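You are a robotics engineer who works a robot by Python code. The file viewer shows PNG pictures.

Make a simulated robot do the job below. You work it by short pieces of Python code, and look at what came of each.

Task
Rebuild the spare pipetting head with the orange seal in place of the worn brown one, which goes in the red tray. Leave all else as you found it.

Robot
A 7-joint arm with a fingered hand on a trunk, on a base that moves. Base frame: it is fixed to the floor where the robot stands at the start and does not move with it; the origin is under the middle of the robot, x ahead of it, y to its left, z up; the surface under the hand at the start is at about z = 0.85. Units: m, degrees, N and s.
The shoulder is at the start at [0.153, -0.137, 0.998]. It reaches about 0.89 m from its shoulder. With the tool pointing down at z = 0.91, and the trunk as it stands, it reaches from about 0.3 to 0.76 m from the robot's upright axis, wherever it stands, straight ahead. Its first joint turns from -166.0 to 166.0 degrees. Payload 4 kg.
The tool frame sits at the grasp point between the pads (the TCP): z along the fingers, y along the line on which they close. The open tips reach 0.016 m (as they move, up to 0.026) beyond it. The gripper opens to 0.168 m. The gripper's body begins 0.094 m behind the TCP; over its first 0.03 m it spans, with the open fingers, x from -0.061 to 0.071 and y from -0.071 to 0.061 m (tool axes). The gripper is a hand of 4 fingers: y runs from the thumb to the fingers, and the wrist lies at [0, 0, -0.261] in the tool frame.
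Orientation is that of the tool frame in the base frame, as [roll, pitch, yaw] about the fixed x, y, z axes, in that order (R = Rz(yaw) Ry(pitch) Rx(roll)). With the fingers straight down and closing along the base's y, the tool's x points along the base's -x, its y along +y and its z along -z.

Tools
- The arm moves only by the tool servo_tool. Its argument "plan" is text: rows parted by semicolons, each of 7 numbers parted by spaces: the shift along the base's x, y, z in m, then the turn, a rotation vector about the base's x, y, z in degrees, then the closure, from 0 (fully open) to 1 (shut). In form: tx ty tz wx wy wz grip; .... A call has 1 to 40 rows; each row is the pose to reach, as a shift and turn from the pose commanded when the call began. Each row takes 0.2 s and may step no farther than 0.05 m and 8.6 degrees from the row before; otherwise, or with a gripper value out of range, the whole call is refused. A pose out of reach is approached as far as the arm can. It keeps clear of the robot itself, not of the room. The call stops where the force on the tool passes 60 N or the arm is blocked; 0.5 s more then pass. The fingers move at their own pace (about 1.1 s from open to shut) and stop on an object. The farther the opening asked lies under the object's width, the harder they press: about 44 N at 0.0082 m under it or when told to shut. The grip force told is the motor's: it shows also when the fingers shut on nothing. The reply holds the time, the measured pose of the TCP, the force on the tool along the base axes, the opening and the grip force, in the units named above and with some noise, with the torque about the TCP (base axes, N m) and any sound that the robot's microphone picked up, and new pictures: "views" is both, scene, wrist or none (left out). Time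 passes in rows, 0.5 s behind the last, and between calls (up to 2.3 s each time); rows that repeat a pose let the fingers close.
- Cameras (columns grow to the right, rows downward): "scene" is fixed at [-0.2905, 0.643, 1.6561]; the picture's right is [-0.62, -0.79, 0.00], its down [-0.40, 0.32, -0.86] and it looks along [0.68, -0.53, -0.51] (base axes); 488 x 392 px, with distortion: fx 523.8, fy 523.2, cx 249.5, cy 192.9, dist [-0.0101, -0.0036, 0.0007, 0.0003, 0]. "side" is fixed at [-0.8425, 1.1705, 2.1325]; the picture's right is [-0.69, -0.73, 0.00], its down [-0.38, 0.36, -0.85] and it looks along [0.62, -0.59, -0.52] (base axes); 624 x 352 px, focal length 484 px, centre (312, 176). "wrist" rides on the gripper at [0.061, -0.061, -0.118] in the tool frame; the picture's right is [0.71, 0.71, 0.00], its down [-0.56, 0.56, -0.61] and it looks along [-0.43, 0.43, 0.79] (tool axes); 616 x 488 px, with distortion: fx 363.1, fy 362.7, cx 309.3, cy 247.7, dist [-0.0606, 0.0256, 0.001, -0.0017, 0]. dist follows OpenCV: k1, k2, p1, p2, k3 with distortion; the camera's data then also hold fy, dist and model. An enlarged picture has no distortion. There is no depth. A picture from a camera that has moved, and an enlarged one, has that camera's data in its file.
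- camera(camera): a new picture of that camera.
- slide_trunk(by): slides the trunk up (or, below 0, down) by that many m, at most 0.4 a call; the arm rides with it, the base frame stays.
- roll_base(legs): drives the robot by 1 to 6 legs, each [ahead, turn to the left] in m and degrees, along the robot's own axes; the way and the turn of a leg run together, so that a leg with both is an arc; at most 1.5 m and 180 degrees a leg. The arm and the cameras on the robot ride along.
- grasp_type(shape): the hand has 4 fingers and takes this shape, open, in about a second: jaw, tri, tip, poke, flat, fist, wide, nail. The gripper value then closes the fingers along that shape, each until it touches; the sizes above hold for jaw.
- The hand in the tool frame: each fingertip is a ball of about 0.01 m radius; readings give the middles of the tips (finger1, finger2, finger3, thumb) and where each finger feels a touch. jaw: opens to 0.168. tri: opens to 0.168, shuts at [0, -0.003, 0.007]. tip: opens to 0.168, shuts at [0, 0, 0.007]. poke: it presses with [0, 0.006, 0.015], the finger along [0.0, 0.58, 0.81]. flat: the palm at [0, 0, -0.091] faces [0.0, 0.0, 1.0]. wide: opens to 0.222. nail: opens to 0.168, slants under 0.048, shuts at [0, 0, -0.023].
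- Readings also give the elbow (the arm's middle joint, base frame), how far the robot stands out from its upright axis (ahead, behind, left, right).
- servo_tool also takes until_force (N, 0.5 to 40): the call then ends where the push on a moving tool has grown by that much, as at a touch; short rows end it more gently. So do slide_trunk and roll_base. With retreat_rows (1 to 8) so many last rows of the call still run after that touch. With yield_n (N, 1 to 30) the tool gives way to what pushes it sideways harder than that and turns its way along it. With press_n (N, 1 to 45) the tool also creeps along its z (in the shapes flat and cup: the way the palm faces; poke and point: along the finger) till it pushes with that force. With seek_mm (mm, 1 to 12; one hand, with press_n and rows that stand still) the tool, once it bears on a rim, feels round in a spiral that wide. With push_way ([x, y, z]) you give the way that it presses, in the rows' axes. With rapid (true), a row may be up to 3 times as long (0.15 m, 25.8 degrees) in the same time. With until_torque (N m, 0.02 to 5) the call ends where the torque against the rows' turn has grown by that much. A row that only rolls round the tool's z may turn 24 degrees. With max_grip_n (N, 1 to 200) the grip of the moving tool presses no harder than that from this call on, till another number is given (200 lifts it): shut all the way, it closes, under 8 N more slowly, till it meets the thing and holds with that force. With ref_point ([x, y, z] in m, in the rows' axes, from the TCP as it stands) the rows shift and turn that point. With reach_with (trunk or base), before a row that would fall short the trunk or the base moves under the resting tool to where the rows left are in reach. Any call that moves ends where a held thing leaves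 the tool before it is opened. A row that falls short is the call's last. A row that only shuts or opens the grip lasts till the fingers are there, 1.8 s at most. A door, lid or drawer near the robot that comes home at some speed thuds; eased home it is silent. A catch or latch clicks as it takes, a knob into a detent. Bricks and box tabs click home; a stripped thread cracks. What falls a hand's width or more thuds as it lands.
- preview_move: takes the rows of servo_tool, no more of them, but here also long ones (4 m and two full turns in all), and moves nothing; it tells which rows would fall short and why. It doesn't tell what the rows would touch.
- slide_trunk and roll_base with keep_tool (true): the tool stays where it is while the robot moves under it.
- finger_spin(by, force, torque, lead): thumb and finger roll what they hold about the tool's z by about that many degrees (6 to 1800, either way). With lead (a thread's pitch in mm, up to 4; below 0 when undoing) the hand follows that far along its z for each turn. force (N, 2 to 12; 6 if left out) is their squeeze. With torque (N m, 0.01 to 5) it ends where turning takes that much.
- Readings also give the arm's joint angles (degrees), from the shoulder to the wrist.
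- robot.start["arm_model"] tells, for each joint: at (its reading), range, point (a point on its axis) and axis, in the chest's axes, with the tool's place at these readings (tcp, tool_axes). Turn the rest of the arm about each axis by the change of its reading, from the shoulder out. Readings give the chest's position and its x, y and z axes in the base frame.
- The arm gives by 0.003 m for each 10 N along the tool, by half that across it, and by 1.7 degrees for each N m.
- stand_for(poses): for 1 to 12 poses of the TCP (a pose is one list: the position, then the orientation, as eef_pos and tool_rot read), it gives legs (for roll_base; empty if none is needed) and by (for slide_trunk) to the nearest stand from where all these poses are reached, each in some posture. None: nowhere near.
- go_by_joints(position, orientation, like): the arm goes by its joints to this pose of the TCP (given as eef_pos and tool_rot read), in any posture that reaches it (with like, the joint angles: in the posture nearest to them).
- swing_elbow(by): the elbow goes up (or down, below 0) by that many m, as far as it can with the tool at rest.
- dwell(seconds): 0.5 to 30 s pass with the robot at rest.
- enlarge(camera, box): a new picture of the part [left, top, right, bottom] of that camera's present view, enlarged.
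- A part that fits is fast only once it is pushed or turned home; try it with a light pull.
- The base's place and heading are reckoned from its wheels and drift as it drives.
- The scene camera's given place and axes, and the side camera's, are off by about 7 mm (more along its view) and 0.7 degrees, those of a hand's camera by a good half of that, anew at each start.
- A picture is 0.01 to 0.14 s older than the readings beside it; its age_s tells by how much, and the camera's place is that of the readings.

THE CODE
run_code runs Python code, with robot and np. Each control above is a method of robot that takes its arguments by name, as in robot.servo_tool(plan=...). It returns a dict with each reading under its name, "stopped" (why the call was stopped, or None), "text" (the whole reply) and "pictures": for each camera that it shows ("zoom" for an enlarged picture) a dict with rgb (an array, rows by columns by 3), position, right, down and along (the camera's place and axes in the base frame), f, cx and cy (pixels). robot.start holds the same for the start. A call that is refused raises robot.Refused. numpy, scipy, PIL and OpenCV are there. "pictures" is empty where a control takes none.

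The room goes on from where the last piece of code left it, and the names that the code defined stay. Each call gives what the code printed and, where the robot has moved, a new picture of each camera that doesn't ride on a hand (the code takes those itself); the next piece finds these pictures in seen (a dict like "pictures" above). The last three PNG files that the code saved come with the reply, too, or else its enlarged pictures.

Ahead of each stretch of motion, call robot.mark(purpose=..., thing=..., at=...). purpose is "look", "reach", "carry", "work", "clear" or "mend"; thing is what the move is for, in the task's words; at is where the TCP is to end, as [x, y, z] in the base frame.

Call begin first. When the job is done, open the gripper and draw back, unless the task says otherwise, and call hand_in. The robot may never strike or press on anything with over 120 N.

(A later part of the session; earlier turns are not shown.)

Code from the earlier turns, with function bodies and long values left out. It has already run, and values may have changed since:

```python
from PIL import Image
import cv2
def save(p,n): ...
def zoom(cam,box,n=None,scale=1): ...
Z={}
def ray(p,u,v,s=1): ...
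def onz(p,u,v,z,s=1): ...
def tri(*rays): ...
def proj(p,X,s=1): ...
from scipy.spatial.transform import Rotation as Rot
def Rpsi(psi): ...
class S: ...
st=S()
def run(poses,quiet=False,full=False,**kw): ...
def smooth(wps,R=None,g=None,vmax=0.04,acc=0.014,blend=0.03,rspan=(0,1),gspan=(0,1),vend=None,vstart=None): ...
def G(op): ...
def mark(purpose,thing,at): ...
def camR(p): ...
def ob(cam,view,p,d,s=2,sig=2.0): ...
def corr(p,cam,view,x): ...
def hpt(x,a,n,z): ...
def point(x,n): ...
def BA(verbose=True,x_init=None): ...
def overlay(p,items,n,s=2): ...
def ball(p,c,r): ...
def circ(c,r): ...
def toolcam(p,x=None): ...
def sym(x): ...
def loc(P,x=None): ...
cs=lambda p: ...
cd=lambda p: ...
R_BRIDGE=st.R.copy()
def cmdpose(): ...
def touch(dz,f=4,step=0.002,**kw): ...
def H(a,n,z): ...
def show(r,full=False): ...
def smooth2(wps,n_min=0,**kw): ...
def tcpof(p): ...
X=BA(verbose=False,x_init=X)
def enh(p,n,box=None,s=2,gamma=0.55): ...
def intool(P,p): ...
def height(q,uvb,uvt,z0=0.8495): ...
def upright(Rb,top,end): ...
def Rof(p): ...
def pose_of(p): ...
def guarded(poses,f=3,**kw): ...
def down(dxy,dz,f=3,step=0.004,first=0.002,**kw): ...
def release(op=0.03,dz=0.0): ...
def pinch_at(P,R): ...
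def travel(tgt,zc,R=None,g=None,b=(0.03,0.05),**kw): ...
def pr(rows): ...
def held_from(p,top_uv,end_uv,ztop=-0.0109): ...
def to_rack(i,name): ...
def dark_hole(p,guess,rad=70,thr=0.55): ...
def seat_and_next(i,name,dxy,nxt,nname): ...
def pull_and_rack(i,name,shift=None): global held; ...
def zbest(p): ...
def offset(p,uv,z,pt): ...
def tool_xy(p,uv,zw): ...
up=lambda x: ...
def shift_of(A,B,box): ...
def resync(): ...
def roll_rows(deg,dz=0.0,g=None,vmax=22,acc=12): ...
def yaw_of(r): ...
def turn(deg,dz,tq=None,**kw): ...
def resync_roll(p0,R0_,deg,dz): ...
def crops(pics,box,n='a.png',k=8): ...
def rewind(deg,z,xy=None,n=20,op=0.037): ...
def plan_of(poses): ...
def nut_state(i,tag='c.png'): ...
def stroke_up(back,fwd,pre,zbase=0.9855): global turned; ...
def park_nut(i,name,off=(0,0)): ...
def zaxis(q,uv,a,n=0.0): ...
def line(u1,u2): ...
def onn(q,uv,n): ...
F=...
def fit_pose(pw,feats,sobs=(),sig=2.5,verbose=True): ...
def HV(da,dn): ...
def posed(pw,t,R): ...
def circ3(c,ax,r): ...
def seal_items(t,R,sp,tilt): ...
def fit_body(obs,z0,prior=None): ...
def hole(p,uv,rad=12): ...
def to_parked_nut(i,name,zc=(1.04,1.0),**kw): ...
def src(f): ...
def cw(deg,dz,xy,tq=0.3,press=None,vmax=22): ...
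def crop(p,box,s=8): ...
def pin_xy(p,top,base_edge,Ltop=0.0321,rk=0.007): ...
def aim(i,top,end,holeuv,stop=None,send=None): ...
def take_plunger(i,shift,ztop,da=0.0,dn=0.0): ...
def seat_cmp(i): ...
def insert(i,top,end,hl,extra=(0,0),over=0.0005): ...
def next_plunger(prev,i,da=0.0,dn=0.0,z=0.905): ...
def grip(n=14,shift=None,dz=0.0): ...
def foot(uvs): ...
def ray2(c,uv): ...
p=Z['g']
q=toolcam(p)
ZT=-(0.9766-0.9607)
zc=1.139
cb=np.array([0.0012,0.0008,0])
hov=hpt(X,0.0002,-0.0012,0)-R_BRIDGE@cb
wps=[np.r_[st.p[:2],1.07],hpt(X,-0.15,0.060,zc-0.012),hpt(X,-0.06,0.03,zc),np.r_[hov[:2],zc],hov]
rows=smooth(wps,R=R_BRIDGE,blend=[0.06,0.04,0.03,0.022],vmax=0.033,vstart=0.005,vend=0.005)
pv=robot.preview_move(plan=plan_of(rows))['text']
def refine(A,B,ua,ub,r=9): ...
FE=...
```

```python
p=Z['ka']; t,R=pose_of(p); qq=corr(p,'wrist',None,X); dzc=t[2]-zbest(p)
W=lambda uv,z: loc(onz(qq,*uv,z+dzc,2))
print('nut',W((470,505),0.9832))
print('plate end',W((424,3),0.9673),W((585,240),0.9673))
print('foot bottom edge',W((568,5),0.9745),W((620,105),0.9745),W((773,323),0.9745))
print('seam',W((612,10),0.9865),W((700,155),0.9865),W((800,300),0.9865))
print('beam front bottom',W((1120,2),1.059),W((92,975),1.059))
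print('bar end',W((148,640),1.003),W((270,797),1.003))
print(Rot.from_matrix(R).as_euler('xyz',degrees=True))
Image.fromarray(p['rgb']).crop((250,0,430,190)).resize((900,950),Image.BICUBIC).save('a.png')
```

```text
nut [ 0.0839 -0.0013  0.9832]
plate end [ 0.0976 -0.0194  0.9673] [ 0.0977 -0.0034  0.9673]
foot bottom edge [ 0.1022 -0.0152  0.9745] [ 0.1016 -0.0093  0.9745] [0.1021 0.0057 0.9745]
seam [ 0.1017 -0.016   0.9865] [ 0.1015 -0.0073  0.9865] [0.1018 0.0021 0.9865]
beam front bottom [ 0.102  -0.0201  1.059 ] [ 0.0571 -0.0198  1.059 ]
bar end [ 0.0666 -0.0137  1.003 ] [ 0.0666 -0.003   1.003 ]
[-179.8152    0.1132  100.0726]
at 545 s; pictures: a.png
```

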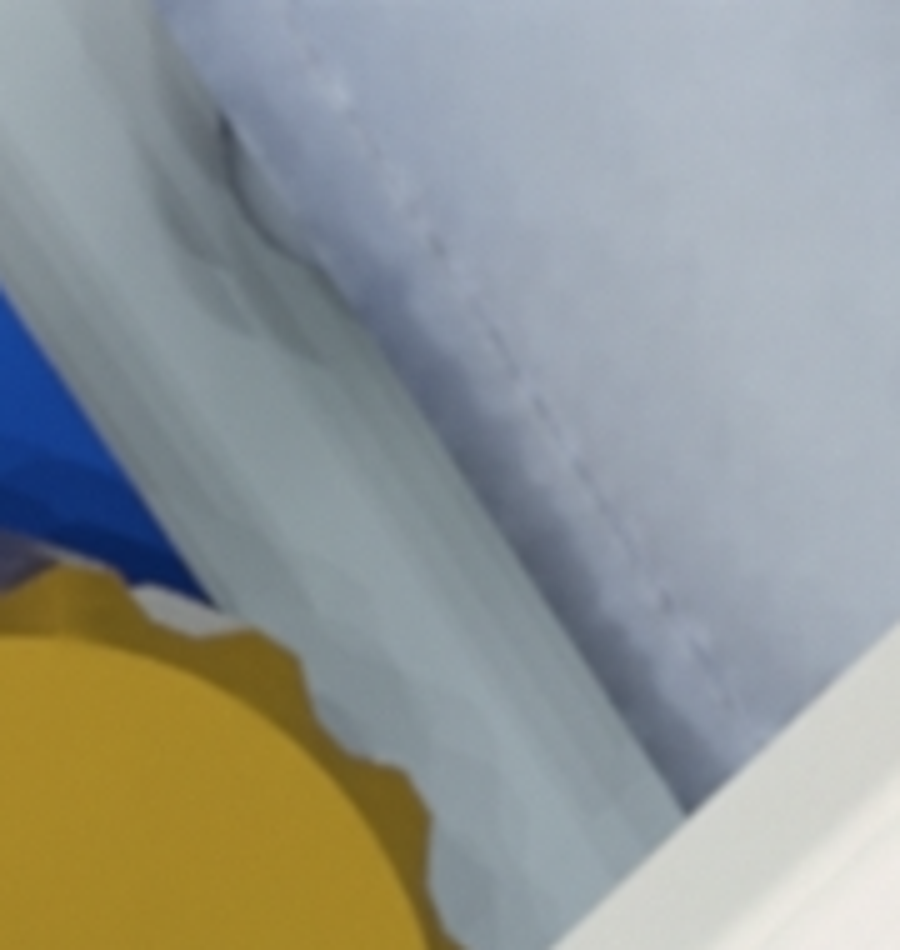

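```python
R2=Rot.from_euler('z',-0.3,degrees=True).as_matrix()@st.R@Rot.from_euler('x',-0.25,degrees=True).as_matrix()
d=HV(0.0009,0.0); p1=st.p+[d[0],d[1],0]
zs=np.r_[1.085,np.arange(1.080,1.0599,-0.005),np.arange(1.057,1.0449,-0.003)]
rows=[(np.r_[p1[:2],z],R2,st.g) for z in zs]
r=run(rows,quiet=True,until_force=5)
if r['stopped']:
    B=cmdpose(); A=np.array(r['fingertips']); st.p=np.r_[p1[:2],(B.mean(0)-R2@A.mean(0))[2]]
show(r)
Z['ka']=zoom('wrist',[370,0,490,95],'a.png',2); print(loc(tcpof(Z['ka'])),loc(st.p))
Z['kl']=zoom('scene',[190,195,270,260],'b.png',2)
Z['kr']=zoom('scene',[220,165,300,230],'c.png',2)
```

```text
cmd [0.5581 0.0115 1.0465] | clock=548.3 eef_pos=[0.5583, 0.0104, 1.0475] tool_rot=[179.7, 0.1, 99.7] contact_force=[-1.3, -0.2, -2.2] ft_torque=[-0.07, -0.08, 0.0] opening=0.0314 grasp_force=24.8 fingertips=[[0.0248, 0.0003, 0.0071], [-0.0002, 0.0249, 0.007], [-0.0233, 0.0004, 0.0069], [-0.0005, -0.023, 0.0059]] touch=[[0.0194, -0.0005, 0.0071], [0.0005, 0.019, 0.007], [-0.0172, 0.0, 0.0061], [-0.0005, -0.0168, 0.0064]] heard=snap
    stopped in row 11: the force on the tool changed by as much as was asked; the commanded pose now lies on the row's line, as far along as the tool got
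[-0.0005 -0.0012  1.047 ] [-0.0001 -0.002   1.0465]
at 548 s; pictures: scene, side, a.png, b.png, c.png
```

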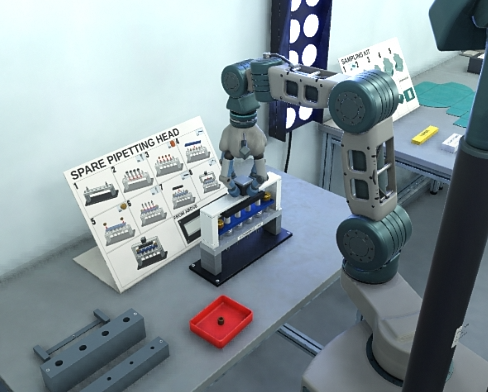

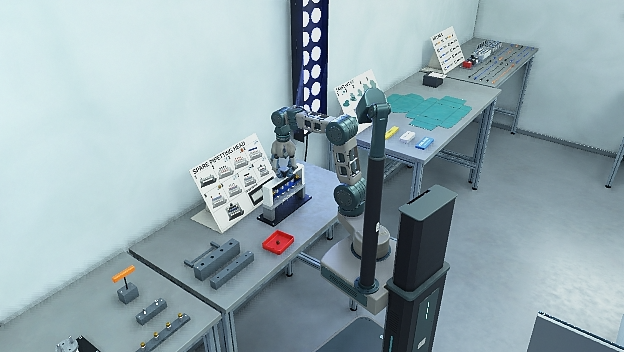

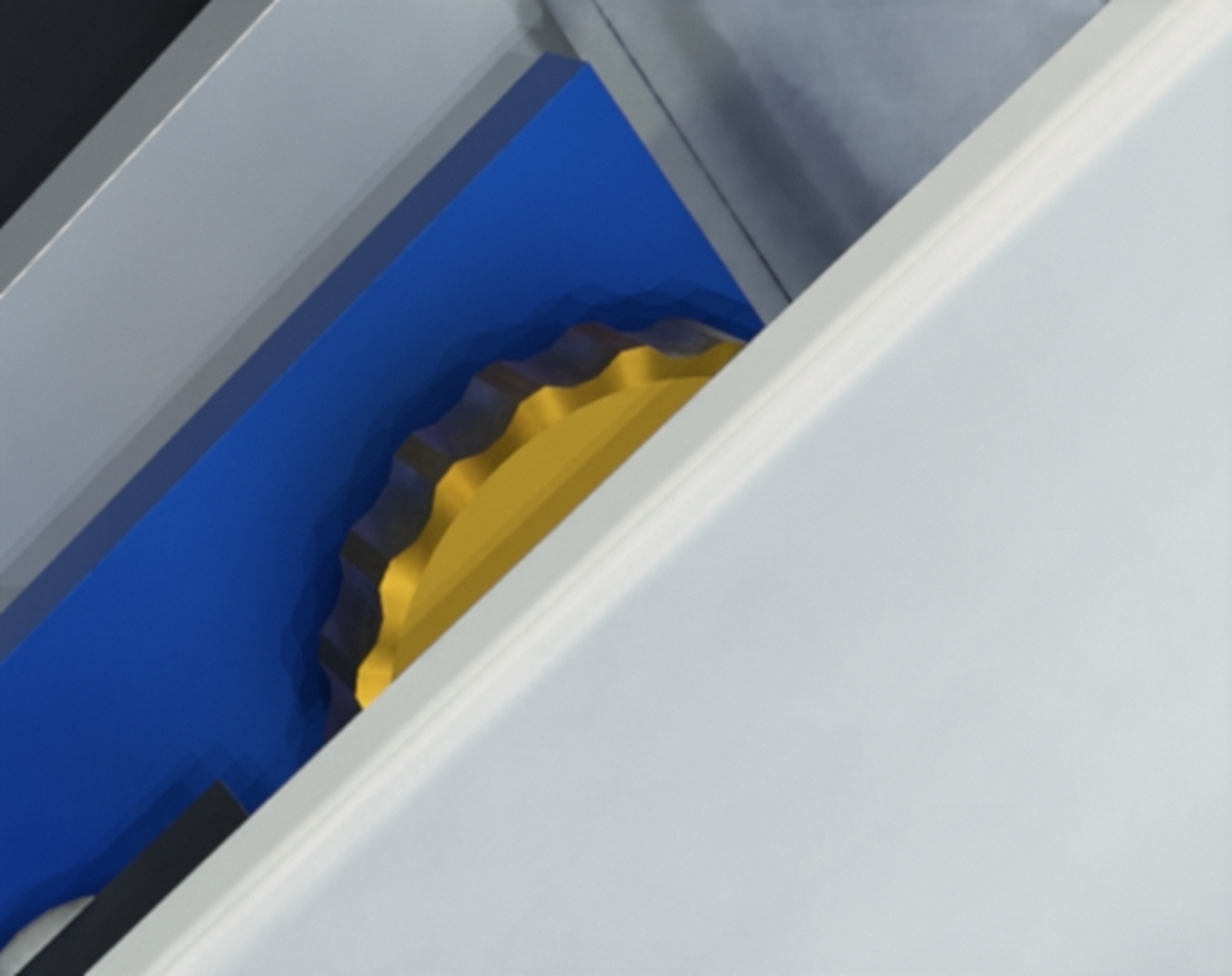

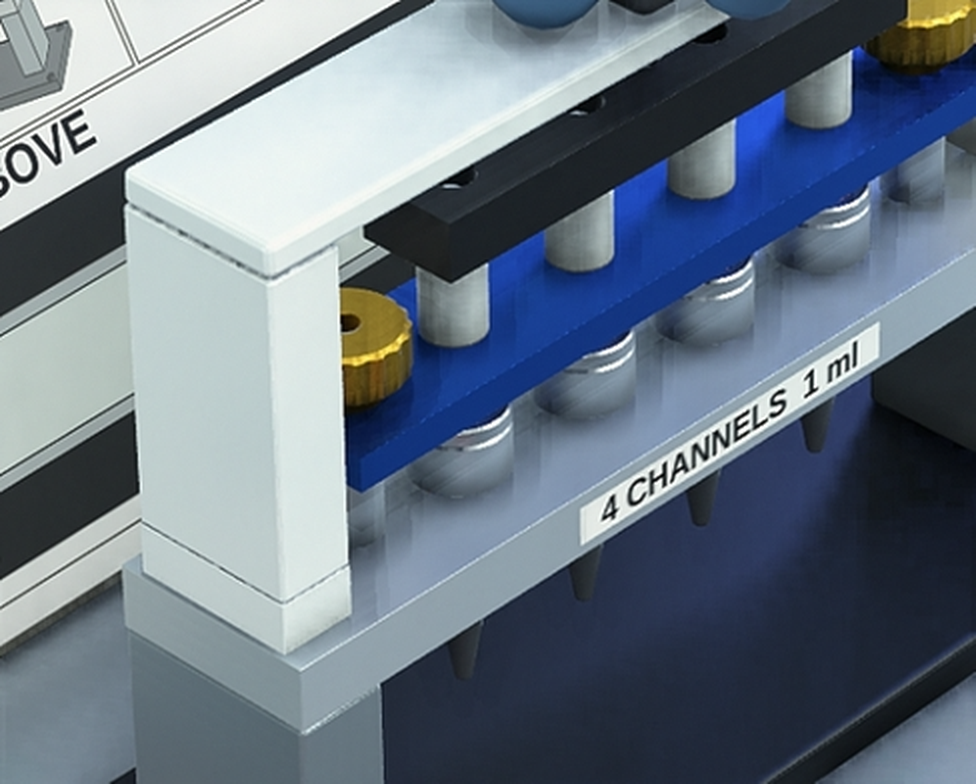

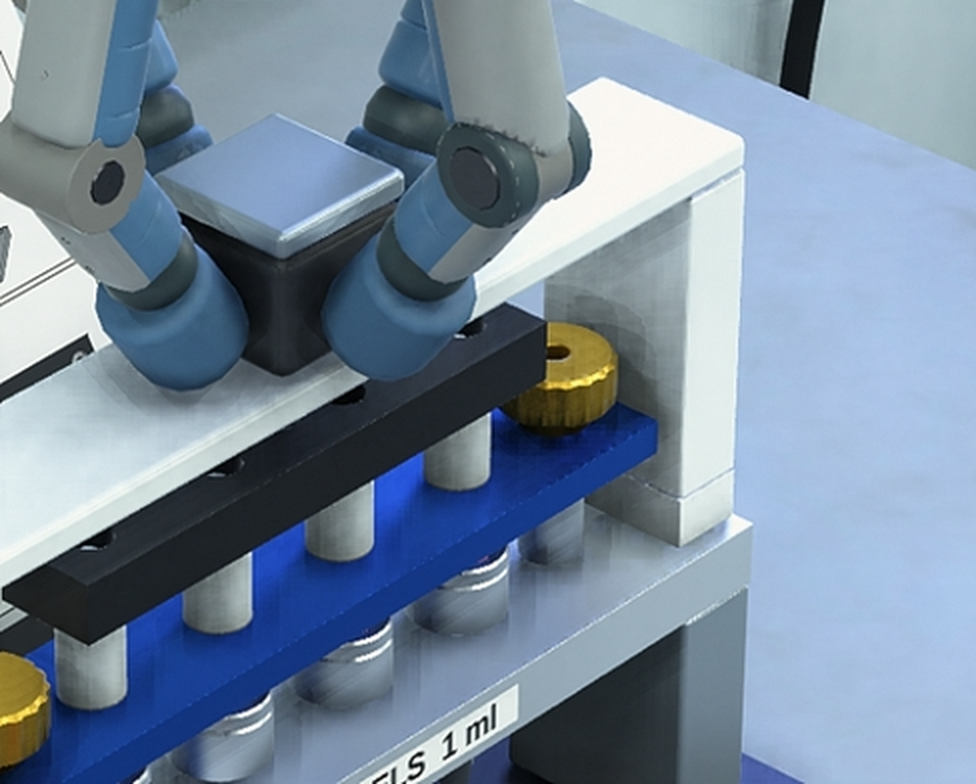

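```python
end=np.array([0.43,-0.17,1.15])
mark('clear','bridge',end)
r=release(0.07)
rows=smooth([np.r_[st.p[:2],1.13],end],g=G(0.12),blend=0.04,gspan=(0.25,1),vend=0.008)
print(robot.preview_move(plan=plan_of(rows))['text'][:30])
r=run(rows)
Z['f1']=zoom('scene',[185,165,305,285],'a.png',2)
Z['f2']=zoom('scene',[180,285,265,355],'b.png',2)
Z['f3']=zoom('wrist',[0,0,616,488],'c.png',2)
```

```text
cmd [0.5581 0.0115 1.0465] | clock=549.7 eef_pos=[0.5584, 0.0104, 1.0474] tool_rot=[179.8, 0.0, 99.7] contact_force=[-0.3, -0.7, 0.3] ft_torque=[0.02, -0.01, -0.03] opening=0.0696 grasp_force=0.0 fingertips=[[0.0447, 0.0003, 0.0063], [0.001, 0.0456, 0.0063], [-0.0452, 0.0003, 0.006], [-0.0003, -0.0435, 0.0069]]
    mean force: [-0.41, -0.01, -0.05]
every row is in reach
fingerti
cmd [ 0.43 -0.17  1.15] | clock=552.5 eef_pos=[0.4304, -0.1687, 1.1513] tool_rot=[179.8, -0.1, 99.7] contact_force=[-0.2, 0.5, -0.8] ft_torque=[0.0, -0.01, 0.0] opening=0.12 grasp_force=0.0 fingertips=[[0.0686, 0.0001, 0.0063], [-0.0003, 0.0692, 0.0071], [-0.0689, -0.0004, 0.0067], [0.0005, -0.0696, 0.0071]]
at 552 s; pictures: scene, side, a.png, b.png, c.png
```

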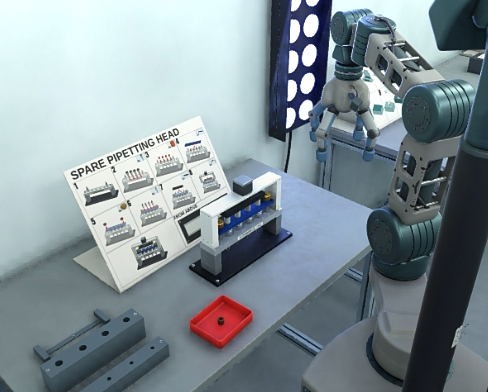

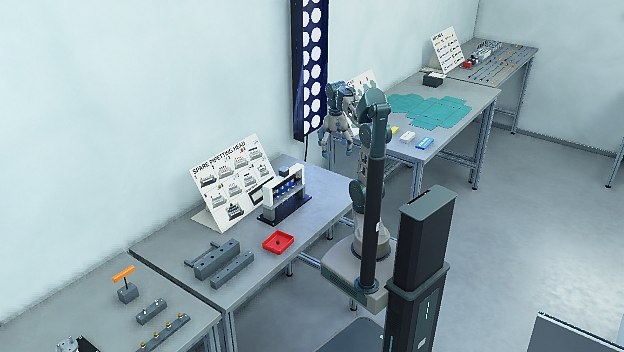

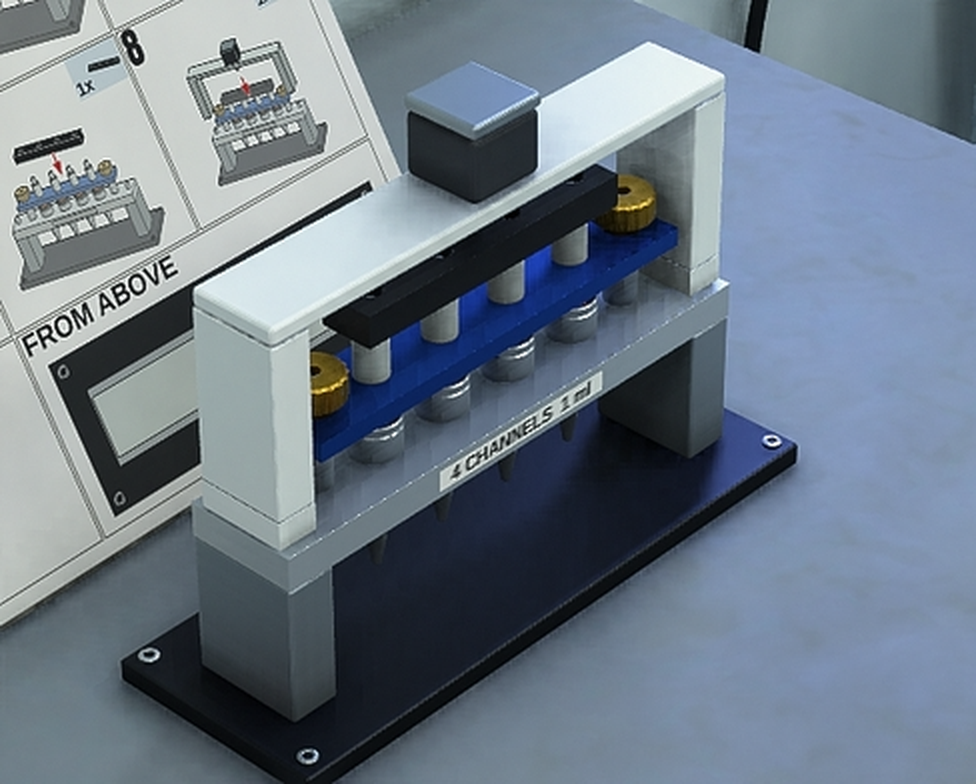

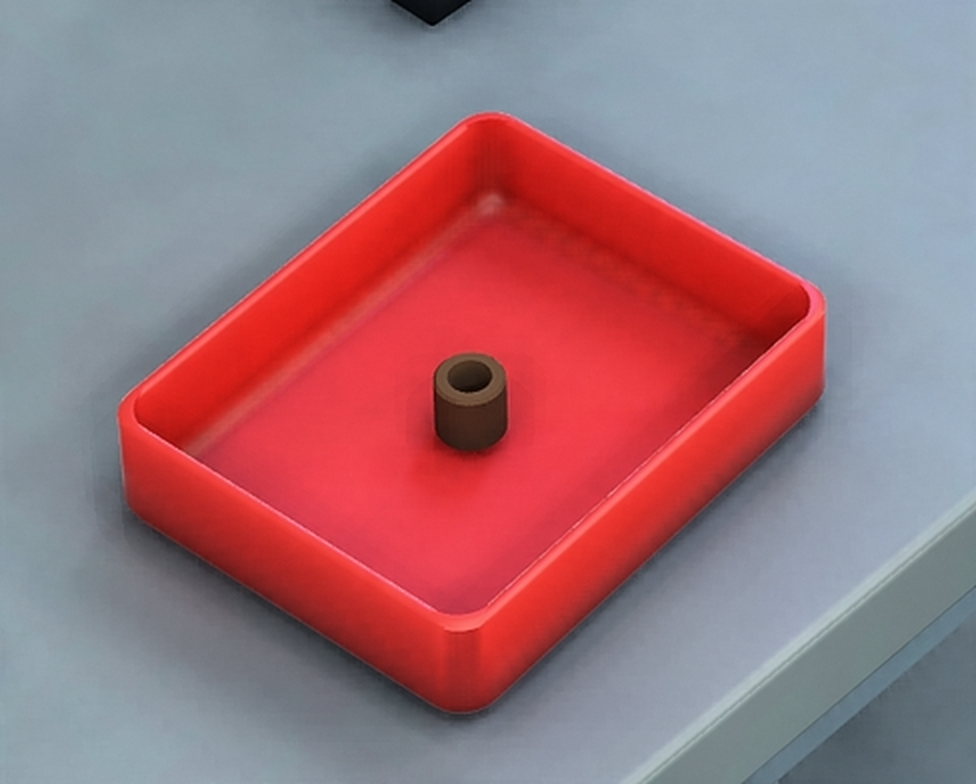

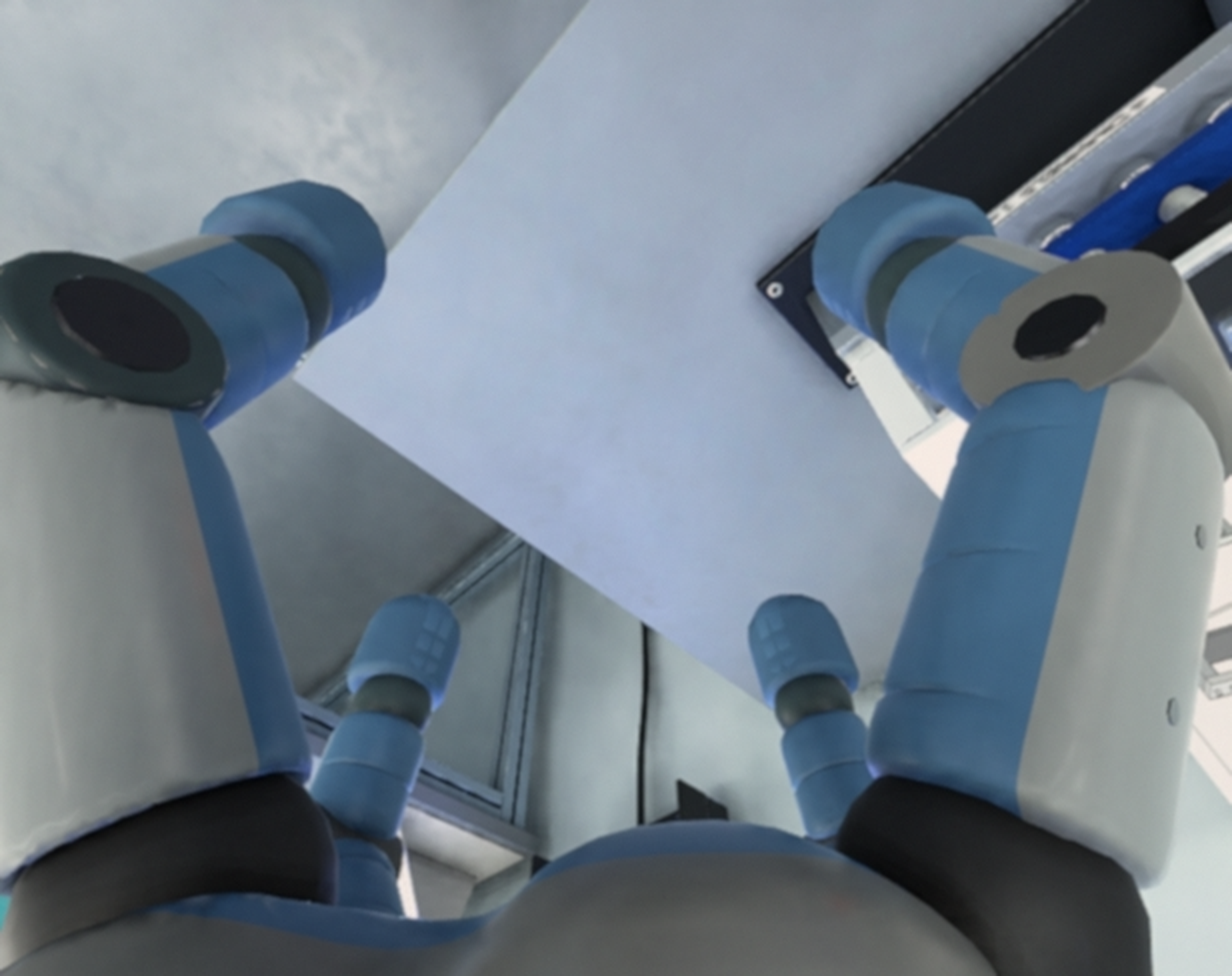

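```python
A=robot.start['pictures']['scene']['rgb']; Bn=robot.camera(camera='scene')['pictures']['scene']['rgb']
W=Image.new('RGB',(1464,588)); W.paste(Image.fromarray(A).resize((732,588),Image.LANCZOS),(0,0)); W.paste(Image.fromarray(Bn).resize((732,588),Image.LANCZOS),(732,0)); W.save('a.png')
l=zoom('scene',[190,195,270,260]); r_=zoom('scene',[220,165,300,230])
W=Image.new('RGB',(976,784))
for k,(im,xy) in enumerate([(Z['s1'],(0,0)),(l,(488,0)),(Z['s2'],(0,392)),(r_,(488,392))]): W.paste(Image.fromarray(im['rgb']),xy)
W.resize((1464,1176),Image.LANCZOS).save('b.png')
for n,ref,now,box in [('left foot',Z['s1'],l,(120,285,180,335)),('left nut',Z['s1'],l,(175,140,212,205)),('bar',Z['s1'],l,(190,100,260,135)),('right foot',Z['s2'],r_,(320,235,372,278)),('right nut',Z['s2'],r_,(275,158,312,215)),('block',Z['s2'],r_,(75,55,205,130))]:
    print(n,shift_of(ref['rgb'],now['rgb'],box))
```

```text
left foot (array([-0.125,  0.   ]), 0.990827739238739)
left nut (array([0.25 , 0.125]), 0.9507171511650085)
bar (array([0.125, 0.125]), 0.9739609360694885)
right foot (array([0.125, 0.   ]), 0.9967828392982483)
right nut (array([0.125, 0.25 ]), 0.9935652613639832)
block (array([0., 0.]), 0.9973268508911133)
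at 552 s; pictures: a.png, b.png
```

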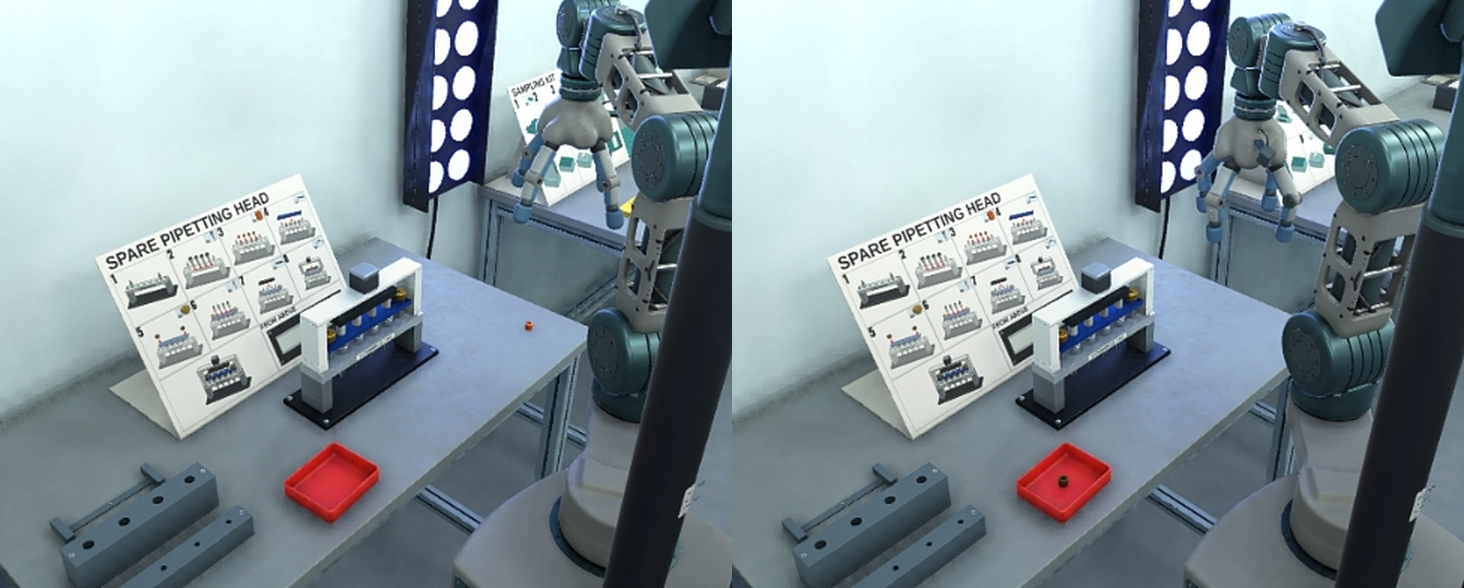

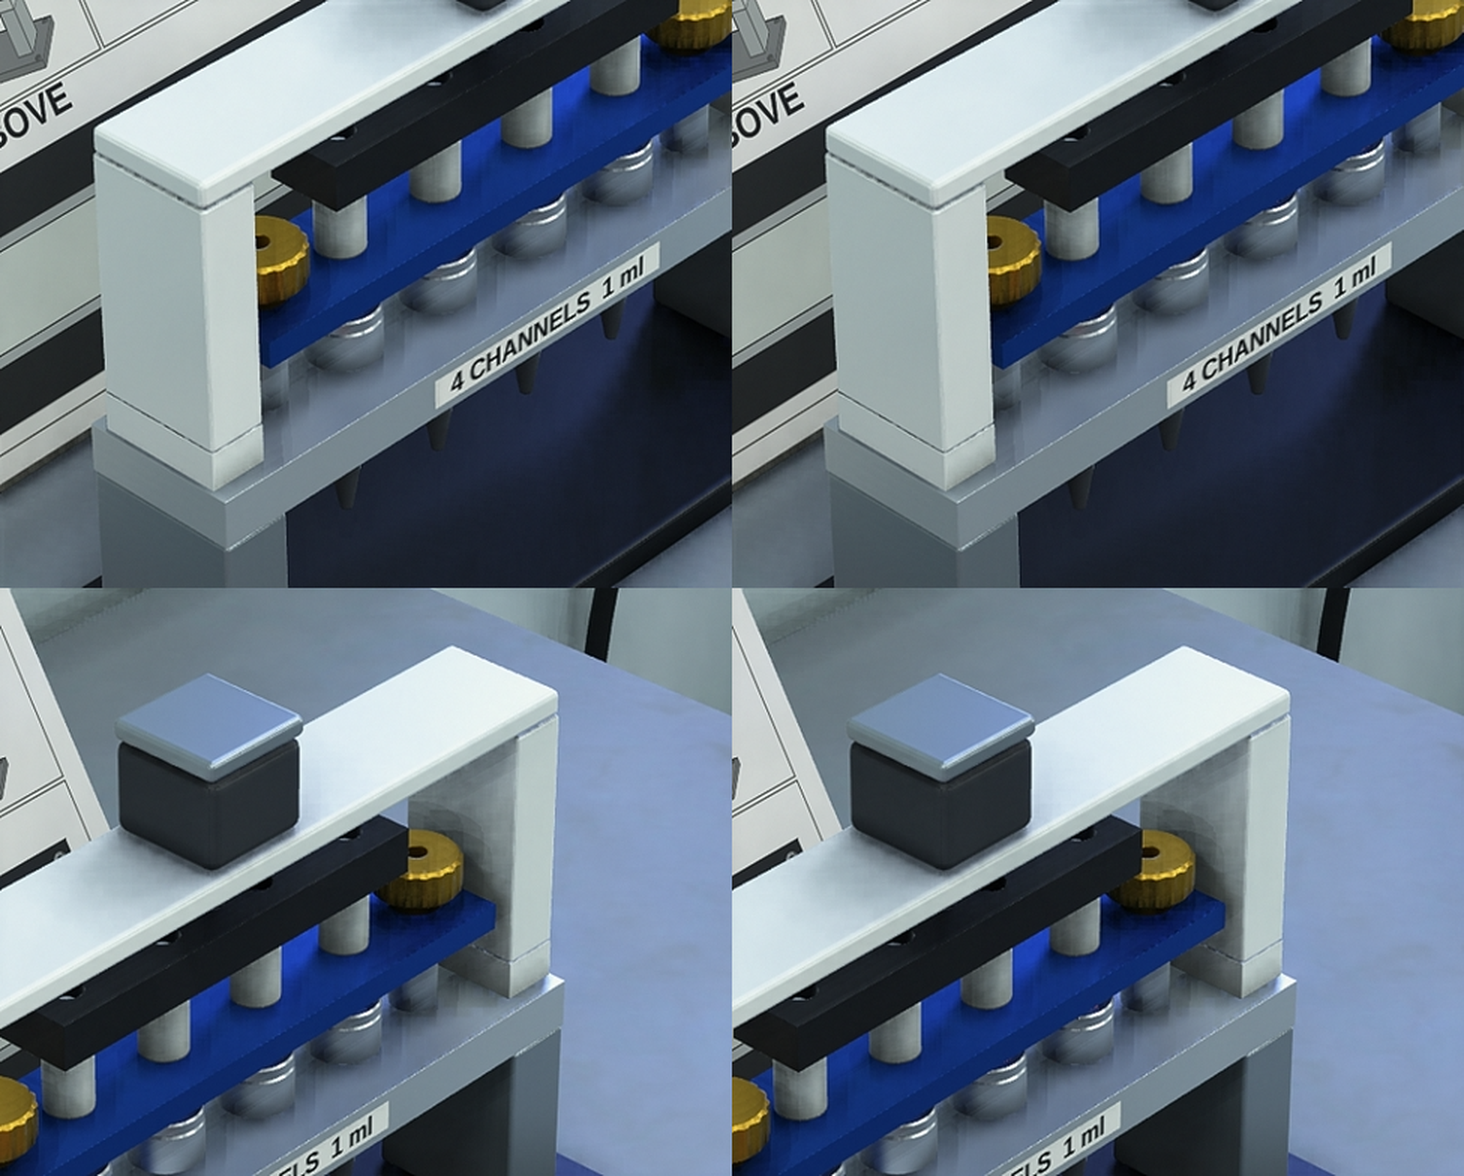

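Request:
hand_in()

```text
Handed in.
```

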